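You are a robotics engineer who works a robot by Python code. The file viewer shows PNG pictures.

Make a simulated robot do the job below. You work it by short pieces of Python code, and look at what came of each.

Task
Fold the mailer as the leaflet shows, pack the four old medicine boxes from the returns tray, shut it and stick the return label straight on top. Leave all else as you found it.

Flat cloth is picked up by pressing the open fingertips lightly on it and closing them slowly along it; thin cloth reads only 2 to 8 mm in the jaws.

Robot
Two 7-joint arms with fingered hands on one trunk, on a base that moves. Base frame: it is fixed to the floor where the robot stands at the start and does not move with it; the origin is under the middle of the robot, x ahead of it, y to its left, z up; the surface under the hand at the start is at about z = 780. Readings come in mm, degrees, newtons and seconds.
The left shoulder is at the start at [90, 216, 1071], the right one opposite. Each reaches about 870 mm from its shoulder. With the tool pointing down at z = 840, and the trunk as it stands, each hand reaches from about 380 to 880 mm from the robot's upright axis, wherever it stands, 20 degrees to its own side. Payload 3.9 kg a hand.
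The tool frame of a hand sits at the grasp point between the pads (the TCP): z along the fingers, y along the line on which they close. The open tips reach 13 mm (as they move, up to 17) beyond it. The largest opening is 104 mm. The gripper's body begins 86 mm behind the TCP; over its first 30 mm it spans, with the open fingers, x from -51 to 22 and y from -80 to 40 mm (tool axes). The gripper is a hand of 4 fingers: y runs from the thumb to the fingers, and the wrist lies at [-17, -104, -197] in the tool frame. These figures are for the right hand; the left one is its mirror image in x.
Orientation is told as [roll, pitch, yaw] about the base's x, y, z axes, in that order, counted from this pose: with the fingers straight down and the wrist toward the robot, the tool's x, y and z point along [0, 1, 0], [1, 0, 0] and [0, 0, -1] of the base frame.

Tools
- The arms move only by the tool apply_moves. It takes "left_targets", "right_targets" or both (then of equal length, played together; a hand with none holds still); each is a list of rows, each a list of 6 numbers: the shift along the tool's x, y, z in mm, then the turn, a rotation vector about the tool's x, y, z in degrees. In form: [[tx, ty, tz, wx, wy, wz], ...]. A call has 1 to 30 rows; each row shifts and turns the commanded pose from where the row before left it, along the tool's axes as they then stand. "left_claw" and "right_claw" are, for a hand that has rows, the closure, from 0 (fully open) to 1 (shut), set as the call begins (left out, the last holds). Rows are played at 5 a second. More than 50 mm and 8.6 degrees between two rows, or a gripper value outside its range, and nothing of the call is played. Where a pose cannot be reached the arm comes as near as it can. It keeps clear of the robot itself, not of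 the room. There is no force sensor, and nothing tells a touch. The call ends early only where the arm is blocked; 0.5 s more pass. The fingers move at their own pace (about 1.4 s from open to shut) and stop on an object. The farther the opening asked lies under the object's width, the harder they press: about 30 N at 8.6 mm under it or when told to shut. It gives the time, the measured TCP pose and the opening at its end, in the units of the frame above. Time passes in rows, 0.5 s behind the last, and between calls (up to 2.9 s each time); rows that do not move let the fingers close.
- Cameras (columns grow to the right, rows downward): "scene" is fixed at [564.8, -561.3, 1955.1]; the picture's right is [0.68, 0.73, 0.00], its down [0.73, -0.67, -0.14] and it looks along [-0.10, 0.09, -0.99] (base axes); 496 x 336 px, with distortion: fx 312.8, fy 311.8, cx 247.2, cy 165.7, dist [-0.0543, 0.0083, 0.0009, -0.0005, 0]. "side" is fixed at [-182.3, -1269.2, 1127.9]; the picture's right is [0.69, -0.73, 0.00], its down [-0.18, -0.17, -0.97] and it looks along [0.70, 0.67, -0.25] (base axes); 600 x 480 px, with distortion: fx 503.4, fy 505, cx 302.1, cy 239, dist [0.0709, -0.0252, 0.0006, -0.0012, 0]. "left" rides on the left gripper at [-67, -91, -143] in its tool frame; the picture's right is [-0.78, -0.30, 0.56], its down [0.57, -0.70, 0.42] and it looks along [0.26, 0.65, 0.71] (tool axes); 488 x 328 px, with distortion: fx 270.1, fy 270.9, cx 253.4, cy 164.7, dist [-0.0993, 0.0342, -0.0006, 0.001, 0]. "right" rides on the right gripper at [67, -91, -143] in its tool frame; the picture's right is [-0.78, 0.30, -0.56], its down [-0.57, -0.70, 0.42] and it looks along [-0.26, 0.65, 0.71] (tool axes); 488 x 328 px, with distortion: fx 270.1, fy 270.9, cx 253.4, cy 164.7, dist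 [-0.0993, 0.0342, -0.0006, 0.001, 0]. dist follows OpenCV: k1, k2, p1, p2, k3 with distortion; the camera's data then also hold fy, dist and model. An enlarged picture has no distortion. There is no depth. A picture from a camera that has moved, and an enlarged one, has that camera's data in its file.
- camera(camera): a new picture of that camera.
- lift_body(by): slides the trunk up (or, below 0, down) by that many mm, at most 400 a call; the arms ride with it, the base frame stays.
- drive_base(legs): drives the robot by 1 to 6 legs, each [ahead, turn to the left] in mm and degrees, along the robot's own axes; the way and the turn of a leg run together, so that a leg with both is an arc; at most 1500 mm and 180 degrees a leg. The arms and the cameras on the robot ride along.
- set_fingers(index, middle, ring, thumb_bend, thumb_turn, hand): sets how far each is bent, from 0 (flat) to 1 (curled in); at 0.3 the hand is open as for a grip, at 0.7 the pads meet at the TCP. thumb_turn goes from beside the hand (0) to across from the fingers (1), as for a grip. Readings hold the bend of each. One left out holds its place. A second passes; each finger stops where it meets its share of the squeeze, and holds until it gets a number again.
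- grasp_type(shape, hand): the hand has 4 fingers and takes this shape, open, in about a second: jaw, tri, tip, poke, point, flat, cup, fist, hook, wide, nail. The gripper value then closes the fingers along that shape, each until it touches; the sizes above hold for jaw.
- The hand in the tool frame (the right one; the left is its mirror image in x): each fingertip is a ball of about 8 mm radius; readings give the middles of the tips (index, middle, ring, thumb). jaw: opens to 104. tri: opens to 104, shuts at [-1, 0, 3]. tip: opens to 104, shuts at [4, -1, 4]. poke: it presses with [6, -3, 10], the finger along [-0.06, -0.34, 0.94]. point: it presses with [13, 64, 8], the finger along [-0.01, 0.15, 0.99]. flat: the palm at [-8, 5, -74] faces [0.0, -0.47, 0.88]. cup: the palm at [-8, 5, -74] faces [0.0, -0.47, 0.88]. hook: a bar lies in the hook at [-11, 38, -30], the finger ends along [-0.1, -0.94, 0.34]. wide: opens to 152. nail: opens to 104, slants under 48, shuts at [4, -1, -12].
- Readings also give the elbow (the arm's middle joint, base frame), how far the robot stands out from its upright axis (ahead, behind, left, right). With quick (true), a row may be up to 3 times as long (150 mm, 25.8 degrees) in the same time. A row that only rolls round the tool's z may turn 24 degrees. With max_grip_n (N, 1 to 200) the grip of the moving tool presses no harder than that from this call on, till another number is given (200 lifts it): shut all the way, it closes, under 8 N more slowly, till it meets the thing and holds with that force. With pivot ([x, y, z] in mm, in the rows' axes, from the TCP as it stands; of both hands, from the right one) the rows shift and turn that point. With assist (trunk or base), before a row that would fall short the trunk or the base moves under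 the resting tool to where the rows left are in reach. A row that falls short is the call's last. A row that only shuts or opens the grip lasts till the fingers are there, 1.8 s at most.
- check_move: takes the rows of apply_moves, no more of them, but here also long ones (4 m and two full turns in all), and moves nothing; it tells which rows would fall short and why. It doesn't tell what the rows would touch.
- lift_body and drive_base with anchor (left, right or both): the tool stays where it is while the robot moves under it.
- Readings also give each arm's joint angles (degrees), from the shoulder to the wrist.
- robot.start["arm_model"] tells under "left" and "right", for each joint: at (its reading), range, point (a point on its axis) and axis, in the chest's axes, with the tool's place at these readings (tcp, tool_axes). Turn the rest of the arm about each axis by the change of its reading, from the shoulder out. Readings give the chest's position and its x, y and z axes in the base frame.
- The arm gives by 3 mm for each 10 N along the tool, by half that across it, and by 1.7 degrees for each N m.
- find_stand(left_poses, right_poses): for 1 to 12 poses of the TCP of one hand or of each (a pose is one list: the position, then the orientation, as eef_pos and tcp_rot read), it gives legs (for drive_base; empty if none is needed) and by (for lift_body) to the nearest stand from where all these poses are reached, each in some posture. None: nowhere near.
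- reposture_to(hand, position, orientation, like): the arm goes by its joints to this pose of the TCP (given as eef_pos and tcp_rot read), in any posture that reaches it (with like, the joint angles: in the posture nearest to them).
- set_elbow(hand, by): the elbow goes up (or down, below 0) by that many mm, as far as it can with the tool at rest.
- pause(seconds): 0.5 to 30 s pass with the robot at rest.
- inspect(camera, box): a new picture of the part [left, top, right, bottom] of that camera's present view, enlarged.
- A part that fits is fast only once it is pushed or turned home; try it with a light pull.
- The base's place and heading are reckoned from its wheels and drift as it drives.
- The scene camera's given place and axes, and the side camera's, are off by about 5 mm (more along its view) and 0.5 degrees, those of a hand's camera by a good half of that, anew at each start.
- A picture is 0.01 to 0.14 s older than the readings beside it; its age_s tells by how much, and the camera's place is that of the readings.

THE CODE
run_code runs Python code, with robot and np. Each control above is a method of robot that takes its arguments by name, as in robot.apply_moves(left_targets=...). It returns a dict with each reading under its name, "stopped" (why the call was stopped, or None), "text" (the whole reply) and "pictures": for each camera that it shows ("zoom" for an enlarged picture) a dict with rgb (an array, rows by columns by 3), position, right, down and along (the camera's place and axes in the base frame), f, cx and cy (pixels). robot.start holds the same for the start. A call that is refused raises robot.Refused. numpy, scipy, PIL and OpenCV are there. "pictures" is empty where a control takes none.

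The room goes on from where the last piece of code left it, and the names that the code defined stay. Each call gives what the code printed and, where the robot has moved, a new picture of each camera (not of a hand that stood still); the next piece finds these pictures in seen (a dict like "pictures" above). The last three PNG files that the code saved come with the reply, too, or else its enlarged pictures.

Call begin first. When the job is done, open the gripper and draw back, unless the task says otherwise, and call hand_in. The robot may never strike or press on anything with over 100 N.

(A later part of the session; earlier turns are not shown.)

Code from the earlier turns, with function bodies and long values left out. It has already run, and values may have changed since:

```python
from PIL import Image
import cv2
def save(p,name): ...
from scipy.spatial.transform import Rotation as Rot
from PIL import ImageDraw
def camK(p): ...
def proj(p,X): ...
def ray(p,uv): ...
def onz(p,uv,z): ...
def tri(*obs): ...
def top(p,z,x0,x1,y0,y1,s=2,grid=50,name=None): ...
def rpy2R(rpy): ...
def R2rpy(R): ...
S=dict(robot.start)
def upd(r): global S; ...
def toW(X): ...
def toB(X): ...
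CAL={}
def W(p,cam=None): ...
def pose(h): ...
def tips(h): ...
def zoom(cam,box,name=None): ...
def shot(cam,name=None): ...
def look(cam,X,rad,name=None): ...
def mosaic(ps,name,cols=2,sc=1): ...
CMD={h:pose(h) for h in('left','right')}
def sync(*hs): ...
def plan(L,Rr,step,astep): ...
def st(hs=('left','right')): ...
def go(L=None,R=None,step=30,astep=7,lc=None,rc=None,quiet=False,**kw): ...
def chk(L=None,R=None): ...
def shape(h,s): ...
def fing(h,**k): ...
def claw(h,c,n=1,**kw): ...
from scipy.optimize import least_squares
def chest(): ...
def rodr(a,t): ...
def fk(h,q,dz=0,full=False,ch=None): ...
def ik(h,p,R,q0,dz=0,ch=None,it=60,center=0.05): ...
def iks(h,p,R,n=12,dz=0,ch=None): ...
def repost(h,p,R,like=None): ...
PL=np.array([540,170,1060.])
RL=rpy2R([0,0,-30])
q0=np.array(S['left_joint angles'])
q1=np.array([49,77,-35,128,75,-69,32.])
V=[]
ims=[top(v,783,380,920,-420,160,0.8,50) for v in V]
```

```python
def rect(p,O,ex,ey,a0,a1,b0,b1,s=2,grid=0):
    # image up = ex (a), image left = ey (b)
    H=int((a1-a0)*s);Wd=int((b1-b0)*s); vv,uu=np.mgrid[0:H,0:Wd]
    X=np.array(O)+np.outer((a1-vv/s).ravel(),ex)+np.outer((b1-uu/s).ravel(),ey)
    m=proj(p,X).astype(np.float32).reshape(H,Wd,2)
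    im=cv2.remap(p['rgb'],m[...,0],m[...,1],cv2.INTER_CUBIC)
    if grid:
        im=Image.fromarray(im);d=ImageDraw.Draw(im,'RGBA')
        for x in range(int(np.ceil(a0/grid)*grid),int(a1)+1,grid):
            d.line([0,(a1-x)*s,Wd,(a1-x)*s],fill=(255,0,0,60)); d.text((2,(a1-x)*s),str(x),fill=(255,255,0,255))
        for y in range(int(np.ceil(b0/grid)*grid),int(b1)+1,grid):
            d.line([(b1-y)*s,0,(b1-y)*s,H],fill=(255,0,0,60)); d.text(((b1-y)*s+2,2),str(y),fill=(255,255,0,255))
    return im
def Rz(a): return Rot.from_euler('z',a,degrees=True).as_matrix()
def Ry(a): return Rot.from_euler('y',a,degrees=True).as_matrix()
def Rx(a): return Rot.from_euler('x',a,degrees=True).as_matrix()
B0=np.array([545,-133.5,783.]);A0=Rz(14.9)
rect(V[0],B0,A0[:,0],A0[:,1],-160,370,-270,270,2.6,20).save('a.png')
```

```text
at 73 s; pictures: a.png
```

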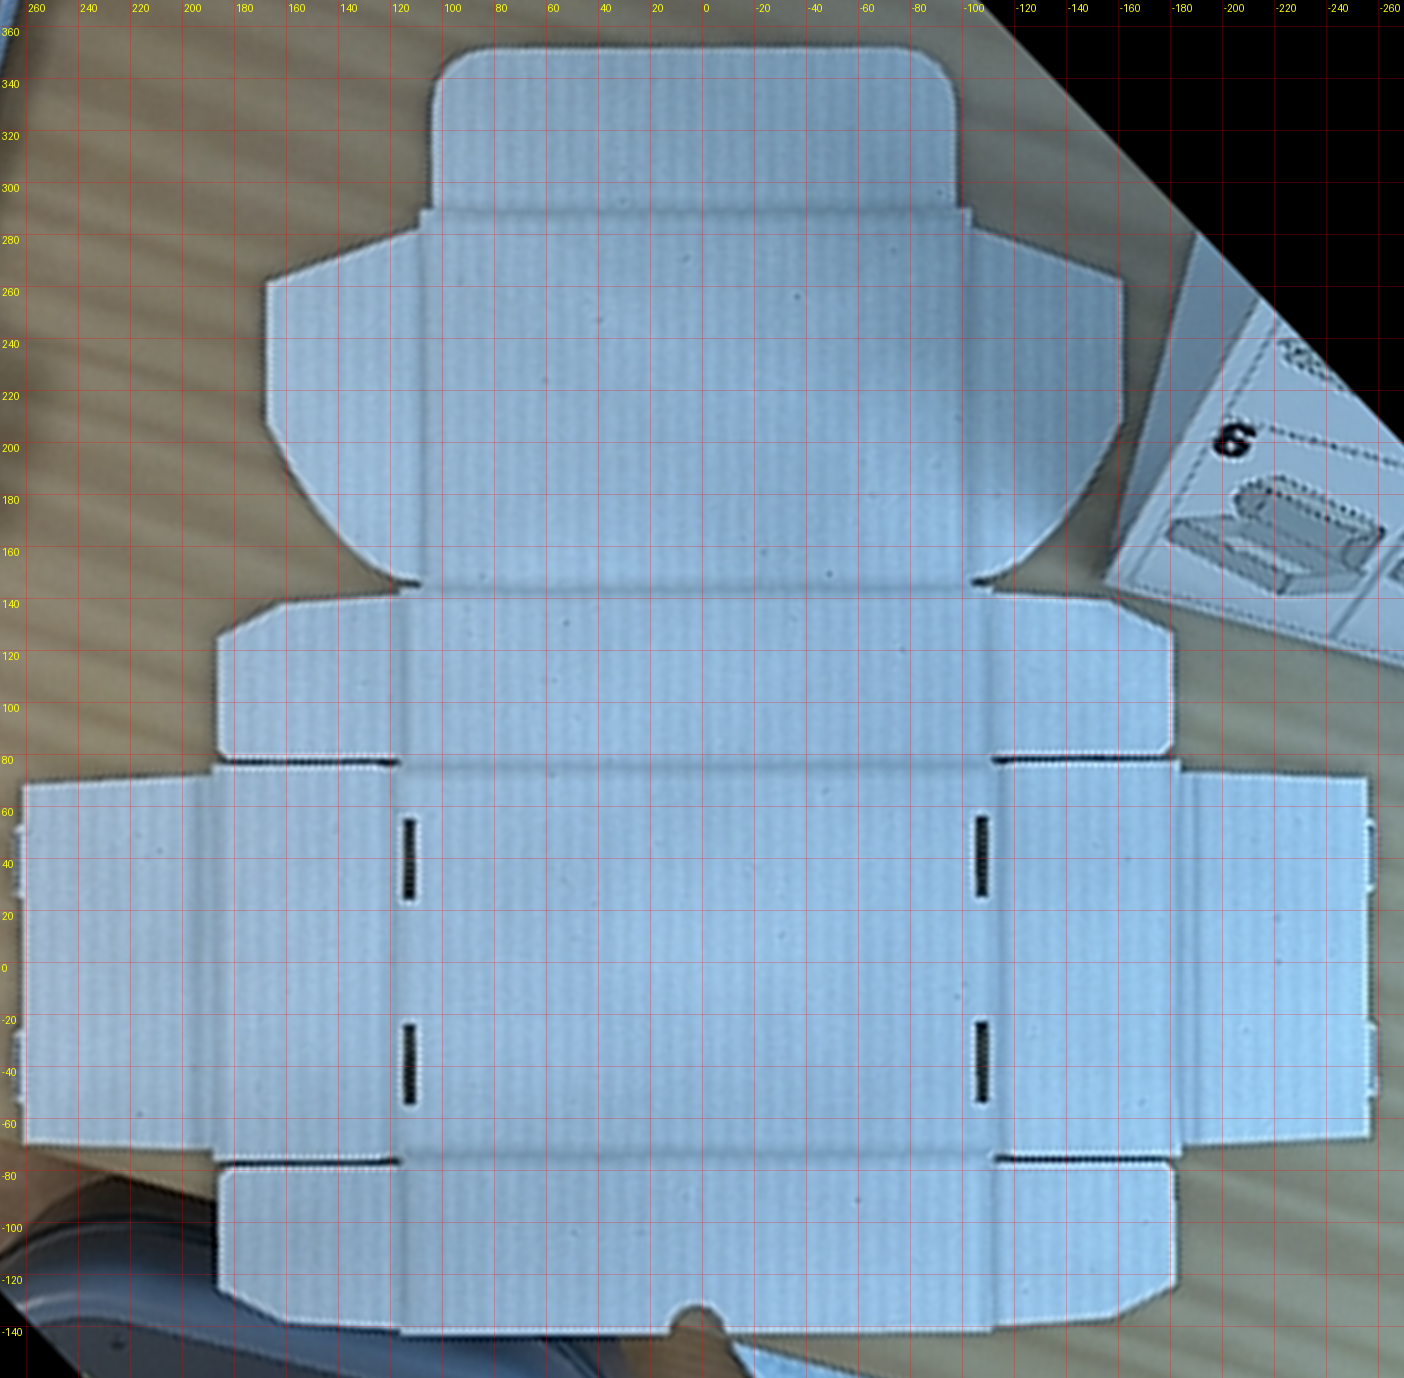

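```python
B0=B0+A0@[0.5,2.5,0]
FE=[(a,b) for a in(39.5,-39.5) for b in(110,-110)]+[(a,s*b) for s in(1,-1) for a,b in[(76.5,114),(-76.5,114),(76,184),(-76,184),(69,258),(-69,258),(145,108),(261,165),(286,104),(345,93),(130,178),(-130,178)]]+[(-137,0)]
s_=2;ref=cv2.cvtColor(rect(V[0],B0,A0[:,0],A0[:,1],-200,410,-310,310,s_),cv2.COLOR_RGB2GRAY).astype(np.float32)
ref=cv2.GaussianBlur(ref,(0,0),1.5)
obs=[]
for vi,v in enumerate(V):
    off={'scene':[0,0,0],'side':[15,-2,0],'left':[22,-12,0],'right':[22,-4,0]}[v['cam']]
    Bv=B0+off
    g=cv2.cvtColor(rect(v,Bv,A0[:,0],A0[:,1],-200,410,-310,310,s_),cv2.COLOR_RGB2GRAY).astype(np.float32)
    n=0
    for fi,(a,b) in enumerate(FE):
        r0=int((410-a)*s_);c0=int((310-b)*s_);hh=40 if fi<4 else 26;ww=14 if fi<4 else 26;m=18
        T=ref[r0-hh:r0+hh+1,c0-ww:c0+ww+1];G=g[r0-hh-m:r0+hh+m+1,c0-ww-m:c0+ww+m+1]
        if (G<1).mean()>0.02: continue
        M=cv2.matchTemplate(G,T,cv2.TM_CCOEFF_NORMED);_,mx,_,(x,y)=cv2.minMaxLoc(M)
        if mx<0.75 or min(x,y)==0 or max(x,y)==2*m: continue
        sx=0.5*(M[y,x-1]-M[y,x+1])/(M[y,x-1]-2*M[y,x]+M[y,x+1]);sy=0.5*(M[y-1,x]-M[y+1,x])/(M[y-1,x]-2*M[y,x]+M[y+1,x])
        X=Bv+A0@[a-(y+sy-m)/s_,b-(x+sx-m)/s_,0]
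        obs.append((vi,fi,proj(v,X)[0]));n+=1
    print(vi,v['cam'],n)
def corr(q,cam,par):
    q=dict(q)
    if cam in('left','right'):
        Rc=np.array([q['right'],q['down'],q['along']]); dR=Rot.from_rotvec(np.radians(par[3:6])@Rc).as_matrix(); q['position']=q['position']+par[:3]@Rc
    else:
        Q=Rz(par[8]); piv=np.array([550,-100,0]); q['position']=Q@(q['position']+par[:3]-piv)+piv+[par[6],par[7],0]; dR=Q@Rot.from_rotvec(np.radians(par[3:6])).as_matrix()
    for k in('right','down','along'): q[k]=dR@q[k]
    return q
def unpack(x): return {'left':x[0:6],'right':x[6:12],'scene':np.r_[x[12:18],x[24:27]],'side':np.r_[x[18:24],x[24:27]]},x[27:32]
def res(x):
    C,b=unpack(x); A=Rz(14.9+b[3]); out=[]; vs=[corr(v,v['cam'],C[v['cam']]) for v in V]
    for vi,fi,uv in obs:
        X=B0+b[:3]+A@[FE[fi][0]*(1+b[4]/100),FE[fi][1]*(1+b[4]/100),0]; v=vs[vi]
        out+=list((proj(v,X)[0]-uv)/v['f']*np.linalg.norm(X-v['position'])/0.8)
    pr=np.r_[[2]*3,[.25]*3,[2]*3,[.25]*3,[4]*3,[.4]*3,[4]*3,[.4]*3,30,30,3]
    return np.r_[out,x[:27]/pr]
sol=least_squares(res,np.zeros(32),loss='soft_l1');C,b=unpack(sol.x)
print({k:v.round(2) for k,v in C.items()},b.round(2),B0+b[:3])
rr=sol.fun[:2*len(obs)].reshape(-1,2)*0.8
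for vi in range(len(V)):
    e=np.array([rr[k] for k,o in enumerate(obs) if o[0]==vi]); print(vi,V[vi]['cam'],e.mean(0).round(1),np.median(np.abs(e)).round(2),np.abs(e).max().round(1))
```

```text
0 scene 29
1 side 24
2 left 18
3 left 13
4 left 21
5 left 17
6 right 16
7 right 13
8 right 18
9 right 17
{'left': array([-2.97, -0.17,  2.79, -0.13,  0.19,  0.18]), 'right': array([ 2.51,  1.11,  1.96, -0.34,  0.14,  0.12]), 'scene': array([  2.78,  -0.39,  -9.16,  -0.  ,  -0.26,   0.16,  12.97, -10.05,
        -1.08]), 'side': array([ -2.42,   0.22,   1.86,  -0.02,   0.18,   0.19,  12.97, -10.05,
        -1.08])} [ 22.51 -10.81   0.    -0.93  -0.87] [ 567.3483944  -141.76344835  783.00382651]
0 scene [0. 0.] 0.06 0.2
1 side [ 0. -0.] 0.15 0.6
2 left [ 0.2 -0.5] 0.51 1.2
3 left [-0.9  0.6] 0.67 4.3
4 left [0.2 0.2] 0.3 1.6
5 left [ 0.1 -0.1] 0.34 0.8
6 right [ 0.1 -0.6] 0.38 0.9
7 right [-0.5  0.4] 0.48 1.0
8 right [-0.2  0.2] 0.48 1.5
9 right [0.6 0. ] 0.22 1.5
at 73 s; pictures: none, as the robot has not moved
```

```python
for cam in C: CAL[cam]=(lambda q,cam=cam,par=C[cam].copy(): corr(q,cam,par))
VC=[CAL[v['cam']](v) for v in V]
sd=shot('side');P=np.array([520,-60,980.]);d=P-sd['position'];d/=np.linalg.norm(d)
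zt=np.array([0,0,-1.]);zt-=d*(zt@d);zt/=np.linalg.norm(zt);Rl=np.c_[d,np.cross(zt,d),zt]
go(R=[([430,-480,1150],rpy2R([0,0,20]))],L=[(P,Rl)],step=45)
def handview(lbl):
    p,R=pose('left'); v=look('side',p+R@[0,0,-60],100)
    im=rect(v,p+R@[-8,0,0],-R[:,2],-R[:,1],-30,160,-130,110,2,20)
    dr=ImageDraw.Draw(im); dr.text((150,20),lbl,fill='red')
    for t in S['left_fingertips']: dr.ellipse([(110+t[1])*2-2,(160+t[2])*2-2,(110+t[1])*2+2,(160+t[2])*2+2],fill='red')
    print(lbl,S['left_bend'],S['left_fingertips'],S['left_gripper_width']); return im
ims=[handview('jaw0')]
for c in(0.5,0.8,1): claw('left',c);claw('left',c); ims.append(handview('jaw%.1f'%c))
claw('left',0)
for s in['point','poke','flat','hook','wide']:
    shape('left',s); claw('left',0,3); ims.append(handview(s))
mosaic(ims,'a.png',3)
```

```text
["left joints allow a turn about the tool's z of: [220.0, -110.0]", "right joints allow a turn about the tool's z of: [180.0, -90.0]"]
left p [522.3 -60.  978.5] rpy [ -9.  -0. -22.] err [ 2.3  0.  -1.5] [-0.2 -0.   0.2] w 104.0 bend [0.3, 0.3, 0.3, 0.3, 0.98] q [ 60  41 -61 120  45 -75  67]
right p [ 431.6 -477.4 1149.9] rpy [-0. -0. 20.] err [ 1.6  2.6 -0.1] [-0.1 -0.4 -0.2] w 94.5 bend [0.31, 0.3, 0.3, 0.35, 0.98] q [ 71 134 -62 115 131 -59 -20]
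jaw0 [0.3, 0.3, 0.3, 0.3, 0.98] [[-12.1, 58.7, 3.1], [11.2, 60.4, 3.6], [34.8, 59.6, -0.7], [-0.4, -59.5, 0.3]] 104.0
jaw0.5 [0.5, 0.5, 0.5, 0.5, 1.0] [[-9.9, 34.2, 4.2], [10.5, 34.0, 4.4], [32.3, 34.3, -0.2], [-0.6, -35.2, 3.5]] 52.2
jaw0.8 [0.62, 0.62, 0.62, 0.62, 1.0] [[-7.6, 17.4, 3.0], [11.4, 17.7, 3.1], [31.2, 18.0, 1.0], [-0.1, -19.8, 3.2]] 21.5
jaw1.0 [0.71, 0.71, 0.71, 0.71, 1.0] [[-6.6, 4.5, 3.9], [10.7, 3.8, 2.9], [30.5, 4.0, 1.0], [2.0, -1.0, 1.0]] 0.0
point [0.29, 1.0, 1.0, 0.99, 0.88] [[-12.2, 59.6, 3.0], [10.6, -6.9, -56.1], [30.3, -10.5, -62.6], [-18.1, 30.2, -26.0]] 0.0
poke [0.74, 0.93, 0.95, 1.0, 0.83] [[-6.4, -9.2, -0.8], [11.3, -2.9, -44.9], [30.1, -6.7, -54.3], [-18.2, -0.8, -34.0]] 0.0
flat [0.0, 0.0, 0.0, 0.7, 0.0] [[-17.4, 94.6, -24.1], [10.8, 104.8, -19.0], [39.4, 97.0, -24.2], [-41.0, 55.5, -46.7]] 96.1
hook [0.59, 0.53, 0.57, 0.76, 0.13] [[-9.8, 33.8, -16.0], [10.8, 36.6, -9.6], [33.0, 32.8, -15.4], [-49.6, 48.3, -41.4]] 40.2
wide [0.14, 0.16, 0.13, 0.0, 0.96] [[-15.0, 81.5, -13.9], [11.4, 82.9, -12.3], [36.6, 83.7, -16.1], [-1.6, -83.6, -14.5]] 152.0
at 104 s; pictures: scene, right, left, side, a.png
```

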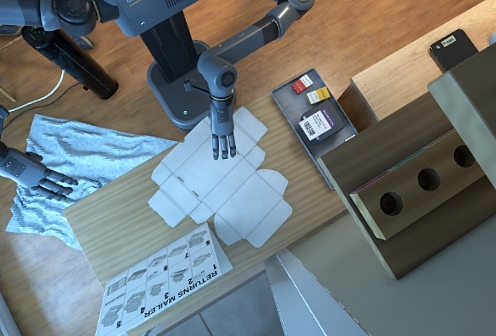

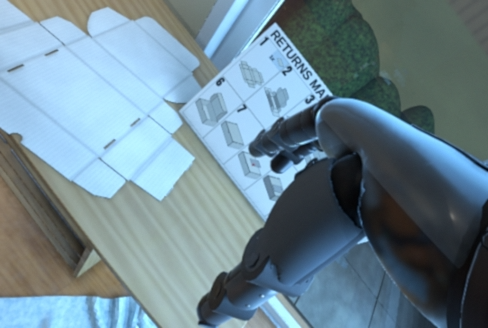

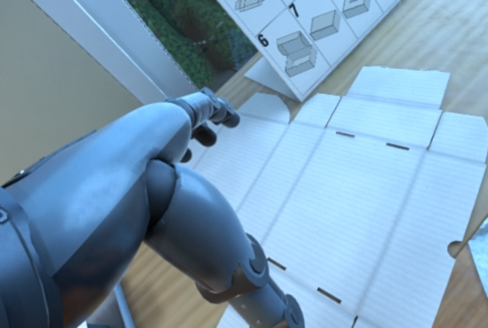

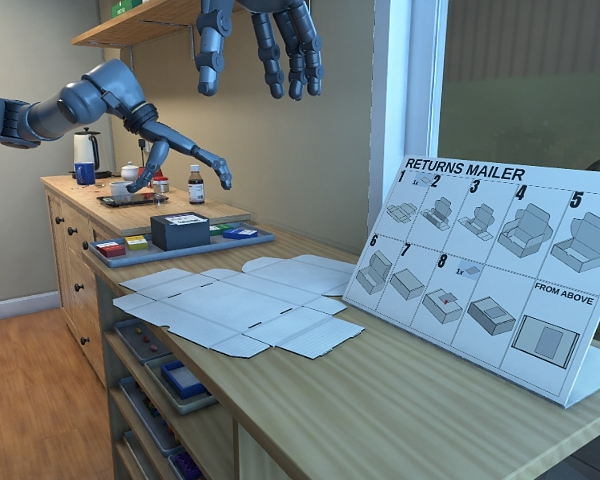

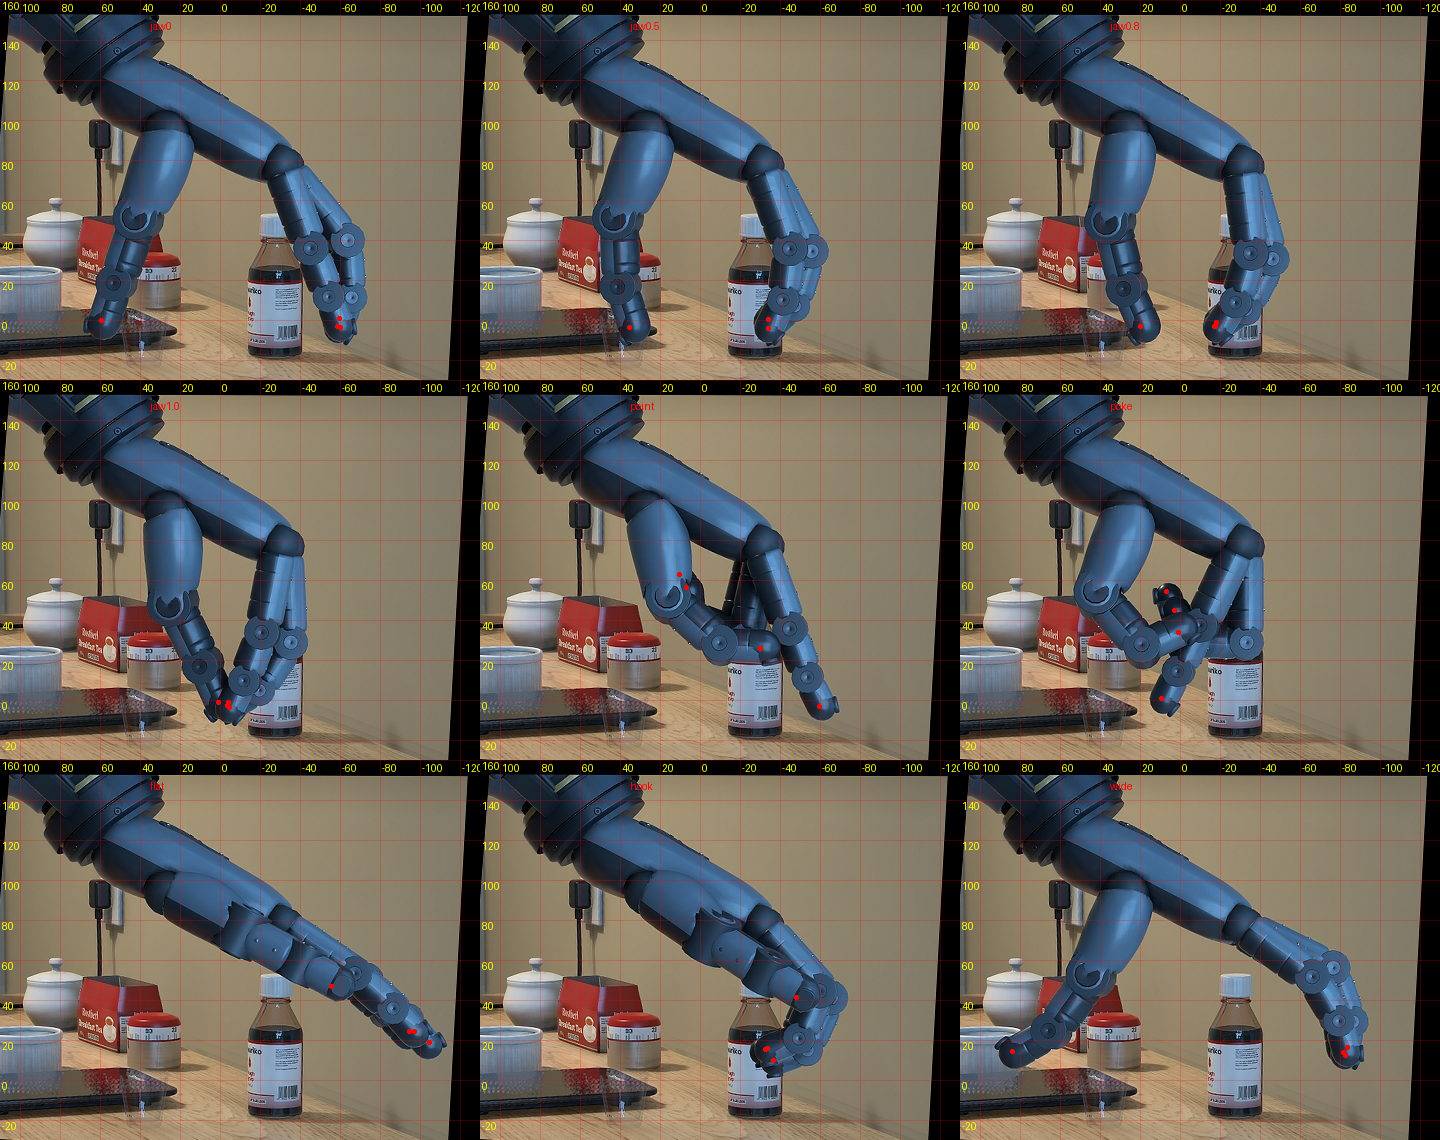

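```python
ZT=780.
D2,W2,HF,EB,HS,HT,HI,LL,LB=74.4,116.,67.5,112.5,68.,7.,65.5,144.7,103.6
BX=dict(x=567.3,y=-141.8,z=781.5,yaw=14.,roll=0.,pitch=0.,F=0.,B=0.,L=0.,T=0.,DL=0.,DR=0.,FL=0.,FR=0.,BL=0.,BR=0.,SL=0.,SR=0.,IL=0.,IR=0.)
def frames(b):
    # each panel: origin on its hinge, e1 away from hinge, e2 along hinge, n = inside normal
    A=Rz(b['yaw'])@Ry(b['pitch'])@Rx(b['roll']);O=np.array([b['x'],b['y'],b['z']]);ex,ey,ez=A.T
    def ch(o,d,e2,n,a):
        a=np.radians(a);return (o,d*np.cos(a)+n*np.sin(a),e2,n*np.cos(a)-d*np.sin(a))
    f={'base':(O,ex,ey,ez)}
    f['F']=ch(O-D2*ex,-ex,ey,ez,b['F']);f['B']=ch(O+D2*ex,ex,ey,ez,b['B'])
    o,d,e,n=f['B'];f['L']=ch(o+HF*d,d,e,n,b['L']);o,d,e,n=f['L'];f['T']=ch(o+LL*d,d,e,n,b['T'])
    for s,k in((1,'L'),(-1,'R')):
        o,d,e,n=f['L'];f['D'+k]=ch(o+s*LB*e,s*e,d,n,b['D'+k])
        for w in'FB':
            o,d,e,n=f[w];f[w+k]=ch(o+s*EB*e,s*e,d,n,b[w+k])
        f['S'+k]=ch(O+s*W2*ey,s*ey,ex,ez,b['S'+k]);o,d,e,n=f['S'+k]
        f['U'+k]=ch(o+HS*d,d,e,n,b['I'+k]/2);o,d,e,n=f['U'+k];f['I'+k]=ch(o+HT*d,d,e,n,b['I'+k]/2)
    return f
ear=[(0,2.5),(67,2.5),(70,6),(70,50),(47,62),(0,65)];dust=[(0,3),(10,4.5),(24,13),(40,31),(51,48),(60,65),(60,117),(0,138)]
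POLY={'base':[(-D2,-W2),(D2,-W2),(D2,W2),(-D2,W2)],'F':[(0,-EB),(HF,-EB),(HF,-11),(58,-5),(58,5),(HF,11),(HF,EB),(0,EB)],'B':[(0,-EB),(HF,-EB),(HF,EB),(0,EB)],
 'L':[(0,-LB),(LL,-LB),(LL,LB),(0,LB)],'T':[(0,-100),(42,-100),(56,-94),(62,-80),(62,80),(56,94),(42,100),(0,100)]}
for k in'LR':
    POLY['F'+k]=ear;POLY['B'+k]=ear;POLY['D'+k]=dust;POLY['S'+k]=[(0,-75),(HS,-75),(HS,75),(0,75)];POLY['U'+k]=[(0,-72),(HT,-72),(HT,72),(0,72)]
    POLY['I'+k]=[(0,-71.5),(HI,-68.5),(HI,-53),(HI+3,-51),(HI+3,-27),(HI,-25),(HI,25),(HI+3,27),(HI+3,51),(HI,53),(HI,68.5),(0,71.5)]
def pt(b,k,a,c,n=0):
    o,d,e,nn=frames(b)[k];return o+a*d+c*e+n*nn
def polys(b): return {k:np.array([o+a*d+c*e for a,c in POLY[k]]) for k,(o,d,e,n) in frames(b).items()}
def over(p,b=None,sc=1,hands=(),col=(255,0,0,200)):
    b=b or BX; im=Image.fromarray(p['rgb'])
    if sc!=1: im=im.resize((int(im.width*sc),int(im.height*sc)),Image.LANCZOS)
    d=ImageDraw.Draw(im,'RGBA')
    for k,P in polys(b).items():
        P=np.r_[P,P[:1]];P=np.concatenate([np.linspace(P[i],P[i+1],6) for i in range(len(P)-1)])
        u=proj(p,P)
        for i in range(len(u)-1):
            if u[i,0]>-5e3 and u[i+1,0]>-5e3: d.line(list((u[i]+.5)*sc-.5)+list((u[i+1]+.5)*sc-.5),fill=col)
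    for h in hands:
        for u in (proj(p,tips(h))+.5)*sc: d.ellipse([u[0]-2,u[1]-2,u[0]+2,u[1]+2],fill='yellow')
    return im
def chain(base,tip,L,sg,cpl):
    v=tip-base;D=np.hypot(v[1],v[2]);best=None
    for a in np.radians(np.arange(0,125,3)):
        an=np.array([0,a,a+cpl*a]);P=np.cumsum(np.c_[-sg*np.sin(an),np.cos(an)]*np.array(L)[:,None],0);e=abs(np.linalg.norm(P[-1])-D)
        if best is None or e<best[0]:best=(e,P)
    P=best[1];z=(P[:,0]+1j*P[:,1])*((v[1]+1j*v[2])/(P[-1,0]+1j*P[-1,1]));fr=np.cumsum(L)/sum(L)
    return [base]+[base+[v[0]*fr[i],z[i].real,z[i].imag] for i in range(3)]
def handmodel(h,ft=None):
    ft=np.array(S[h+'_fingertips'] if ft is None else ft,float).copy();m=-1 if h=='left' else 1
    ft[:,0]*=m;sp=[]
    def seg(a,b,r,l,r2=None):
        n=max(2,int(np.linalg.norm(np.array(a)-b)/5))
        for t in np.linspace(0,1,n): sp.append((np.array(a)*(1-t)+np.array(b)*t,r if r2 is None else r*(1-t)+r2*t,l))
    for i,(nm,bs,L) in enumerate([('idx',(8,31,-78),(45,26.5,17)),('mid',(-11,34,-78),(48,29,17)),('rng',(-29,31,-78),(45,27,17))]):
        c=chain(np.array(bs,float),ft[i],L,1,0.7);seg(c[0],c[1],9.5,nm+'1');seg(c[1],c[2],9.5,nm+'2');seg(c[2],c[3],9,nm+'3',8);sp.append((c[3],8.01,nm+'T'))
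    c=chain(np.array([2,-25,-95.]),ft[3],(48,33,20),-1,1.0);seg(c[0],c[1],14,'th1',12);seg(c[1],c[2],10,'th2');seg(c[2],c[3],10,'th3',9);sp.append((c[3],9.01,'thT'))
    for x in(-35,-20,-5,10): seg((x,25,-83),(x*0.7-4,-45,-118),14,'palm',17)
    seg((-17,-58,-135),(-17,-70,-152),37,'wrist');seg((-17,-85,-172),(-17,-104,-197),48,'wrist2');seg((30,-80,-150),(67,-91,-143),10,'cam');sp.append((np.array([70,-96,-150.]),20,'cam'))
    P=np.array([s[0] for s in sp]);P[:,0]*=m
    return P,np.array([s[1] for s in sp]),[s[2] for s in sp]
def pdist(P,fr,poly):
    o,d,e,n=fr;Q=np.c_[(P-o)@d,(P-o)@e];h=(P-o)@n;V_=np.array(poly,float);U=np.roll(V_,-1,0)-V_
    t=np.clip(((Q[:,None]-V_)*U).sum(2)/(U*U).sum(1),0,1);dd=np.linalg.norm(Q[:,None]-V_-t[...,None]*U,axis=2).min(1)
    y=Q[:,1:2];cr=((V_[:,1]>y)!=((V_+U)[:,1]>y))&(Q[:,0:1]<V_[:,0]+(y-V_[:,1])*U[:,0]/np.where(U[:,1]==0,1e-9,U[:,1]))
    dd[cr.sum(1)%2==1]=0
    return np.hypot(dd,np.maximum(np.abs(h)-1.5,0))
def clear(hm,ps,b=None,lim=8,other=None):
    P=ps[0]+hm[0]@ps[1].T;out={}
    if b is not False:
        for k,fr in frames(b or BX).items():
            d=pdist(P,fr,POLY[k])-hm[1];i=d.argmin()
            if d[i]<lim: out[k]=(hm[2][i],round(float(d[i]),1))
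    d=np.hypot(np.maximum(P[:,2]-ZT,0),np.maximum(431+0.025*P[:,1]-P[:,0],0))-hm[1];i=d.argmin()
    if d[i]<lim: out['table']=(hm[2][i],round(float(d[i]),1))
    if other:
        Q=other[1][0]+other[0][0]@other[1][1].T;d=np.linalg.norm(P[:,None]-Q,axis=2)-hm[1][:,None]-other[0][1];i,j=np.unravel_index(d.argmin(),d.shape)
        if d[i,j]<lim+20: out['hand']=(hm[2][i],other[0][2][j],round(float(d[i,j]),1))
    return out
def at(X,R,tl): return (np.array(X,float)-R@np.array(tl,float),R)
shape('left','jaw');claw('left',0,2);sync()
go(L=[([540,220,1040],rpy2R([0,0,-20]))],step=45)
sc=zoom('scene',[60,40,380,300]);top(sc,783,350,1000,-500,450,1.3,50,'a.png')
mosaic([over(VC[0],sc=1.3),over(VC[1])],'b.png')
```

```text
["left joints allow a turn about the tool's z of: [200.0, -130.0]"]
left p [ 538.8  220.4 1041.6] rpy [  0.  -0. -20.] err [-1.2  0.4  1.6] [ 0.1 -0.3 -0.4] w 94.2 bend [0.31, 0.3, 0.3, 0.36, 0.97] q [ 46  88 -37 130  74 -62  39]
at 110 s; pictures: scene, left, side, a.png, b.png
```

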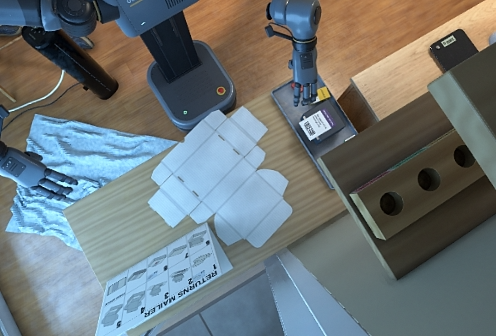

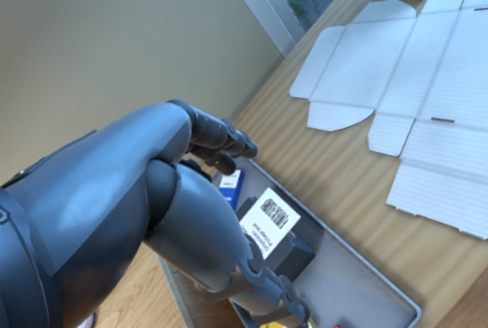

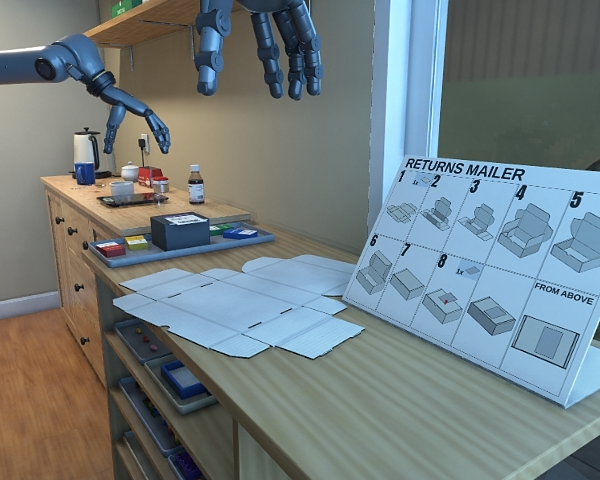

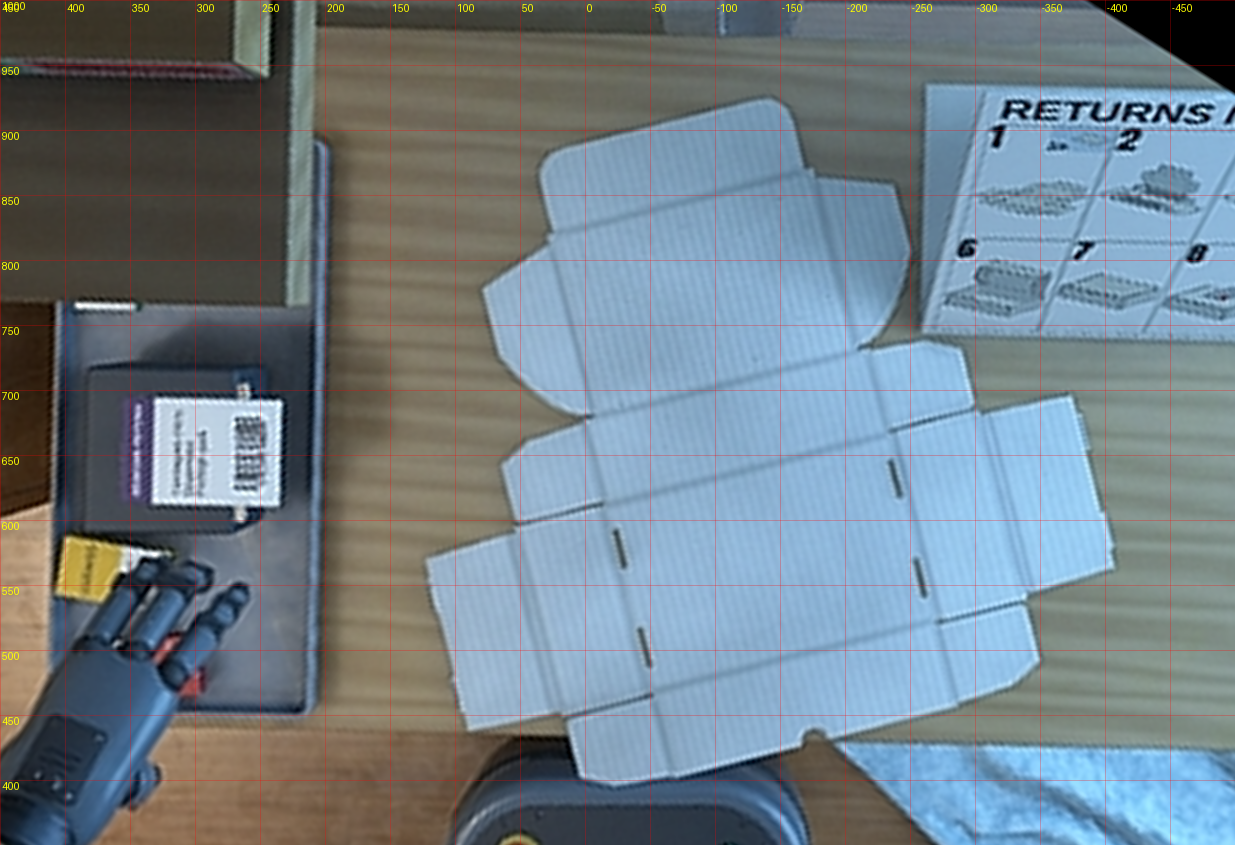

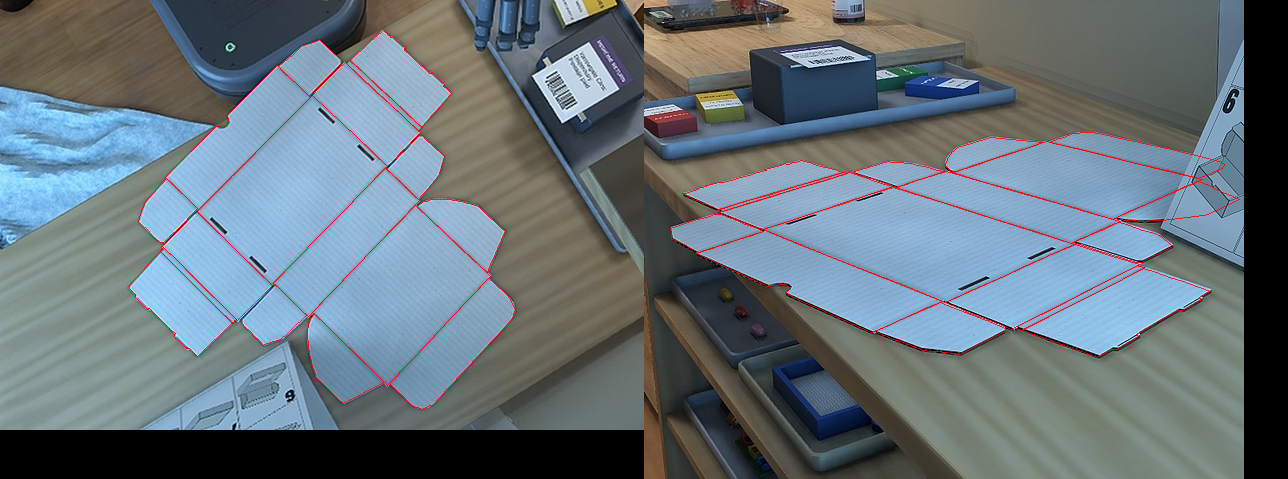

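```python
_go=go
import io,contextlib
def go(L=None,R=None,step=30,astep=7,lc=None,rc=None,quiet=False,**kw):
    hs,rows,ps_=plan(L,R,step,astep); n=len(rows[hs[0]]); ok=True
    for i in range(0,n,30):
        a={h+'_targets':rows[h][i:i+30] for h in hs}
        if i==0:
            if lc is not None:a['left_claw']=lc
            if rc is not None:a['right_claw']=rc
        r=upd(robot.apply_moves(**a,**kw))
        for h in hs: CMD[h]=ps_[h][min(i+30,n)-1]
        ex=[l for l in r['text'].split('\n') if l and not l.startswith(('left_','right_','time','trunk','robot x','stands','chest','at ','left joints allow','right joints allow'))]
        if ex: print(ex)
        if r.get('stopped'): ok=False; st(hs); sync(*hs); break
    if not quiet and ok: st(hs)
    return ok
def mv(h,*w,**k): return go(**{'L' if h=='left' else 'R':list(w)},**k)
def rel(h,d,**k): return mv(h,(CMD[h][0]+np.array(d,float),CMD[h][1]),**k)
claw('left',0.2);claw('left',0.0)
print(S['left_fingertips'])
Rl=rpy2R([0,-1,-56]);c=pt(BX,'base',30,0)
mv('left',([c[0],c[1]+40,900],Rl),([c[0],c[1],815],Rl))
mv('left',([c[0],c[1],801],Rl),step=8)
for z in(799,797,795.5,794,792.5):
    mv('left',([c[0],c[1],z],Rl),quiet=True);print(z,(pose('left')[0]-CMD['left'][0]).round(1),tips('left')[:,2].round(1),S['left_bend'])
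```

```text
[[-11.8, 56.9, 3.1], [11.2, 59.4, 4.3], [34.6, 60.8, 0.1], [-0.1, -59.9, 1.1]]
left p [ 593.  -135.4  816.3] rpy [  0.  -1. -56.] err [-3.4 -0.9  1.3] [ 0.1 -0.1 -0.2] w 95.7 bend [0.31, 0.3, 0.3, 0.36, 0.98] q [ 60  20 -71  79  53 -47  17]
left p [ 594.1 -135.3  801.8] rpy [  0.  -1. -56.] err [-2.3 -0.7  0.8] [ 0.1 -0.1 -0.2] w 95.7 bend [0.31, 0.3, 0.3, 0.36, 0.98] q [ 60  18 -71  77  52 -45  16]
799 [-3.4 -1.3  1.9] [798.8 797.7 801.9 798.8] [0.31, 0.3, 0.3, 0.36, 0.98]
797 [-1.5 -2.2  1.1] [796.  794.9 799.1 796. ] [0.31, 0.3, 0.3, 0.36, 0.98]
795.5 [-0.9 -2.   1.7] [795.1 794.  798.2 795.1] [0.31, 0.3, 0.3, 0.36, 0.98]
794 [-3.   0.3  1.9] [793.8 792.7 796.9 793.8] [0.31, 0.3, 0.3, 0.36, 0.98]
792.5 [-1.3  0.1  2. ] [792.4 791.3 795.5 792.4] [0.31, 0.3, 0.3, 0.36, 0.98]
at 126 s; pictures: scene, left, side
```

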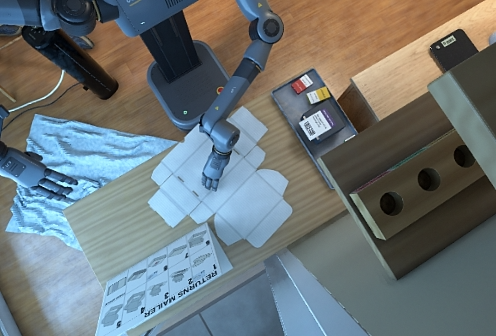

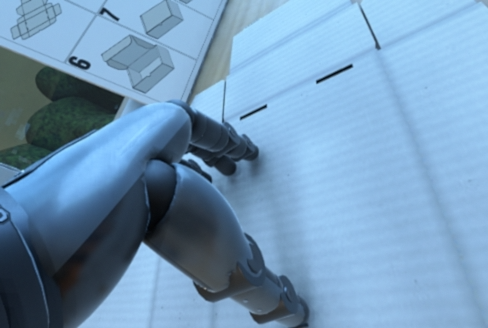

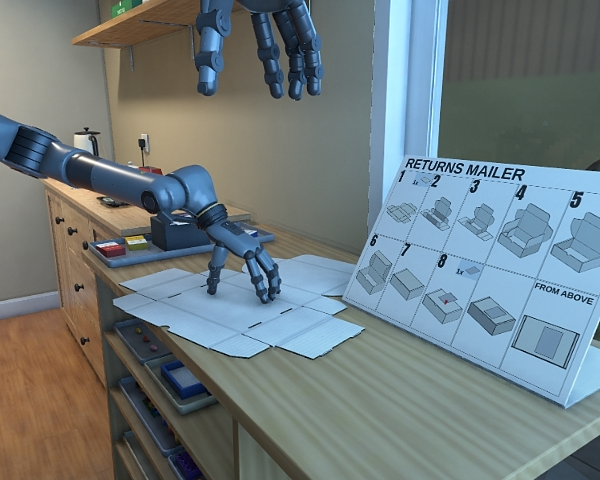

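```python
for z in(791,789.5,788):
    mv('left',([c[0],c[1],z],Rl),quiet=True);print(z,(pose('left')[0]-CMD['left'][0]).round(1),tips('left')[:,2].round(1),S['left_bend'])
def carry(ps,b0,b1):
    A=Rz(b1['yaw']-b0['yaw']);o0=np.array([b0['x'],b0['y'],0]);o1=np.array([b1['x'],b1['y'],0])
    return (A@(ps[0]-o0)+o1,A@ps[1])
b1=dict(BX,x=555,y=-115,yaw=11.)
mv('left',carry(CMD['left'],BX,b1),step=8)
def views(b=None,name='a.png',rad=230,cams=('scene','side'),X=None,hands=()):
    b=b or BX; X=[b['x']+30,b['y'],830] if X is None else X
    global LV
    LV={c_:look(c_,X,rad*(0.8 if c_=='side' else 1)) for c_ in cams}
    mosaic([over(LV[c_],b,sc=1.6 if c_!='side' else 1.4,hands=hands,col=(255,0,0,150)) for c_ in cams],name)
views(b1)
```

```text
791 [-0.9  0.1  3.3] [792.3 791.2 795.4 792.1] [0.31, 0.3, 0.3, 0.36, 0.98]
789.5 [-2.2  0.1  4.2] [792.  790.9 795.1 791.1] [0.31, 0.3, 0.3, 0.36, 0.98]
788 [-2.  -0.1  5.5] [791.9 790.9 795.2 790.7] [0.31, 0.3, 0.3, 0.36, 0.98]
left p [ 581.9 -112.8  793.3] rpy [ -0.  -1. -59.] err [-2.6 -3.5  5.3] [-0.4 -0.1 -0. ] w 92.6 bend [0.31, 0.29, 0.3, 0.4, 0.98] q [ 57  23 -71  82  54 -44  12]
at 131 s; pictures: scene, left, side, a.png
```

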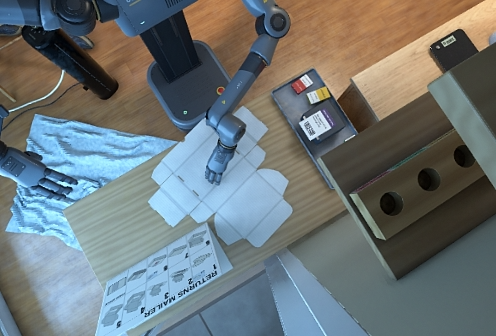

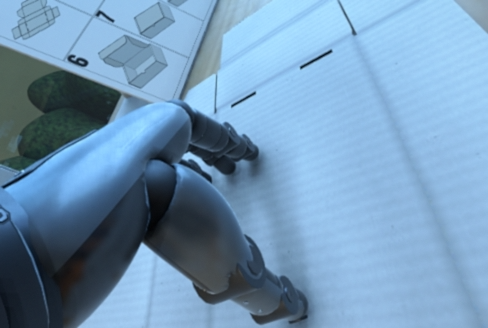

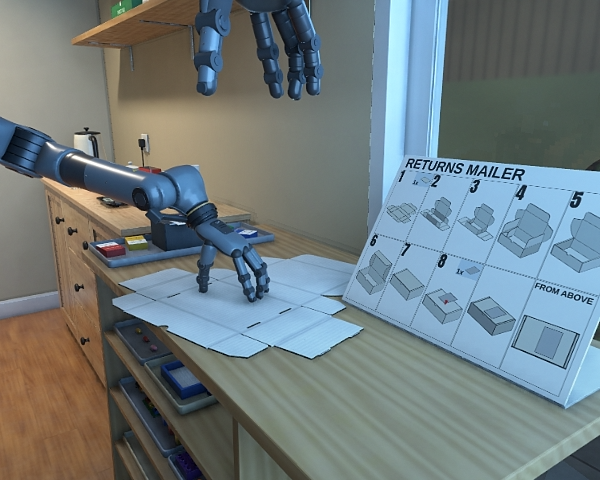

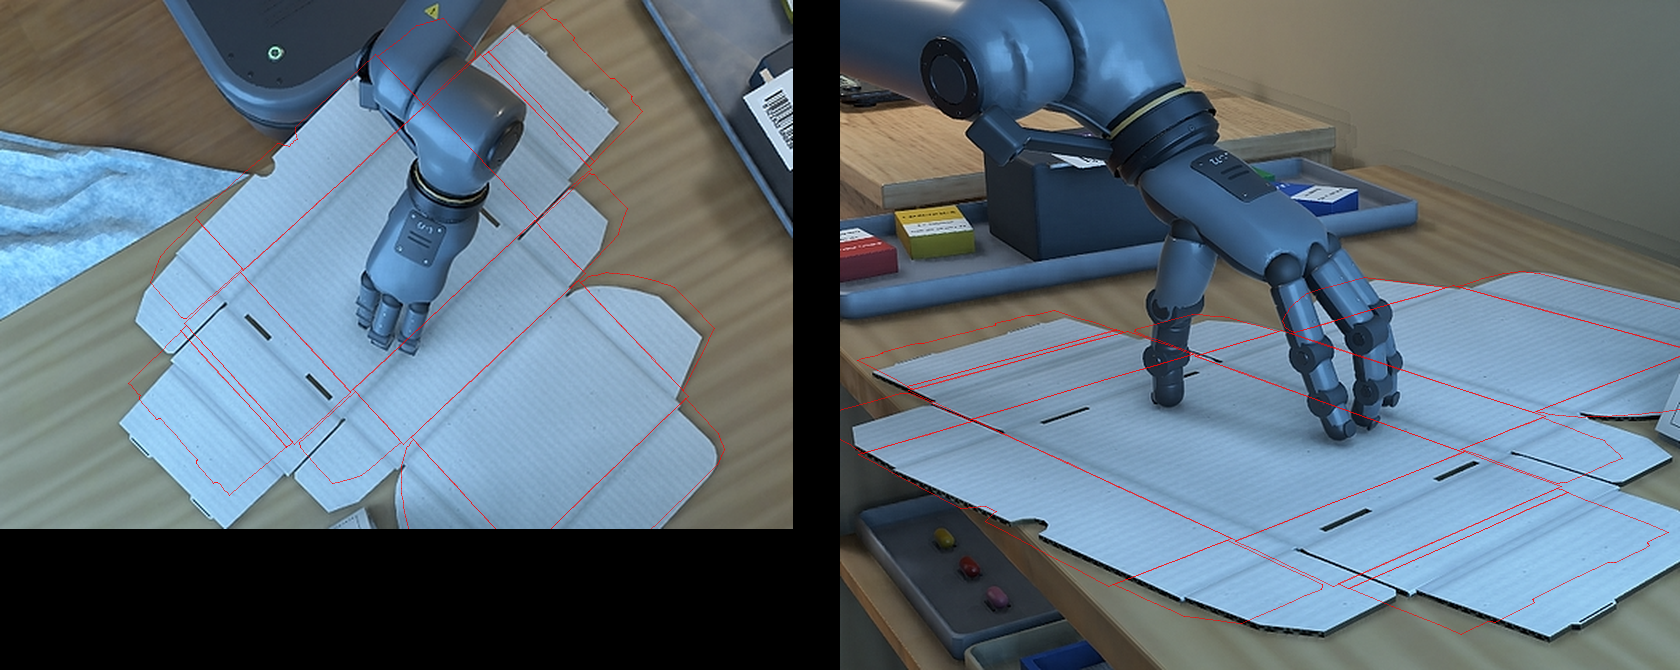

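```python
rel('left',[0,0,30],quiet=True); shape('left','wide'); claw('left',0.1);claw('left',0,3); print(S['left_fingertips'])
Rl=rpy2R([0,0,-60]);c=pt(BX,'base',20,0)
mv('left',([c[0],c[1],795],Rl),quiet=True)
for z in(783,780,777,775):
    mv('left',([c[0],c[1],z],Rl),quiet=True,step=6);print(z,(pose('left')[0]-CMD['left'][0]).round(1),tips('left')[:,2].round(1),S['left_bend'])
```

```text
[[-15.5, 82.0, -14.4], [10.3, 84.5, -13.4], [37.0, 84.1, -15.8], [0.2, -84.4, -13.9]]
783 [-3.5 -1.   1.5] [798.9 797.9 800.2 798.4] [0.14, 0.16, 0.12, 0.0, 0.96]
780 [-2.3 -0.8  1.6] [796.  795.  797.4 795.5] [0.14, 0.16, 0.12, 0.0, 0.96]
777 [-2.8 -1.   1.2] [792.6 791.6 793.9 792.1] [0.14, 0.16, 0.12, 0.0, 0.96]
775 [-2.9 -0.9  1.4] [791.1 790.1 792.5 790. ] [0.14, 0.16, 0.12, 0.0, 0.96]
at 141 s; pictures: scene, left, side
```

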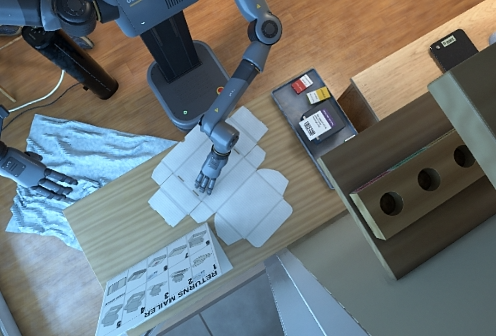

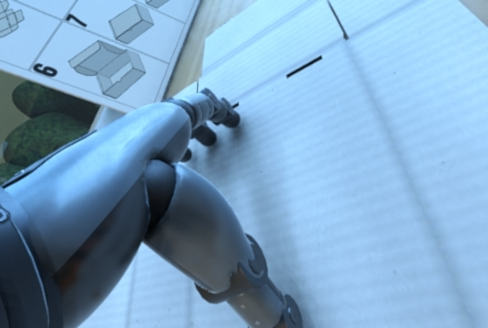

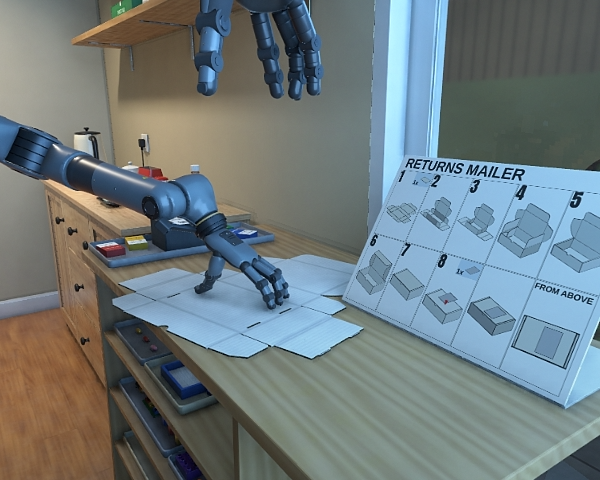

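```python
for z in(773,771):
    mv('left',([c[0],c[1],z],Rl),quiet=True,step=6);print(z,(pose('left')[0]-CMD['left'][0]).round(1),tips('left')[:,2].round(1),S['left_bend'])
mv('left',carry(CMD['left'],BX,b1),step=8)
views(b1)
```

```text
773 [-2.7 -1.2  2.9] [791.  790.  792.4 790. ] [0.14, 0.16, 0.12, 0.0, 0.96]
771 [-2.3 -0.9  4.1] [790.3 790.2 791.8 789. ] [0.14, 0.15, 0.12, 0.0, 0.96]
left p [ 573.1 -113.1  775.3] rpy [  0.  -0. -63.] err [-1.6 -1.9  4.3] [-0.3 -0.5 -0.2] w 151.7 bend [0.14, 0.15, 0.12, 0.0, 0.95] q [ 57  23 -73  81  58 -43   7]
at 145 s; pictures: scene, left, side, a.png
```

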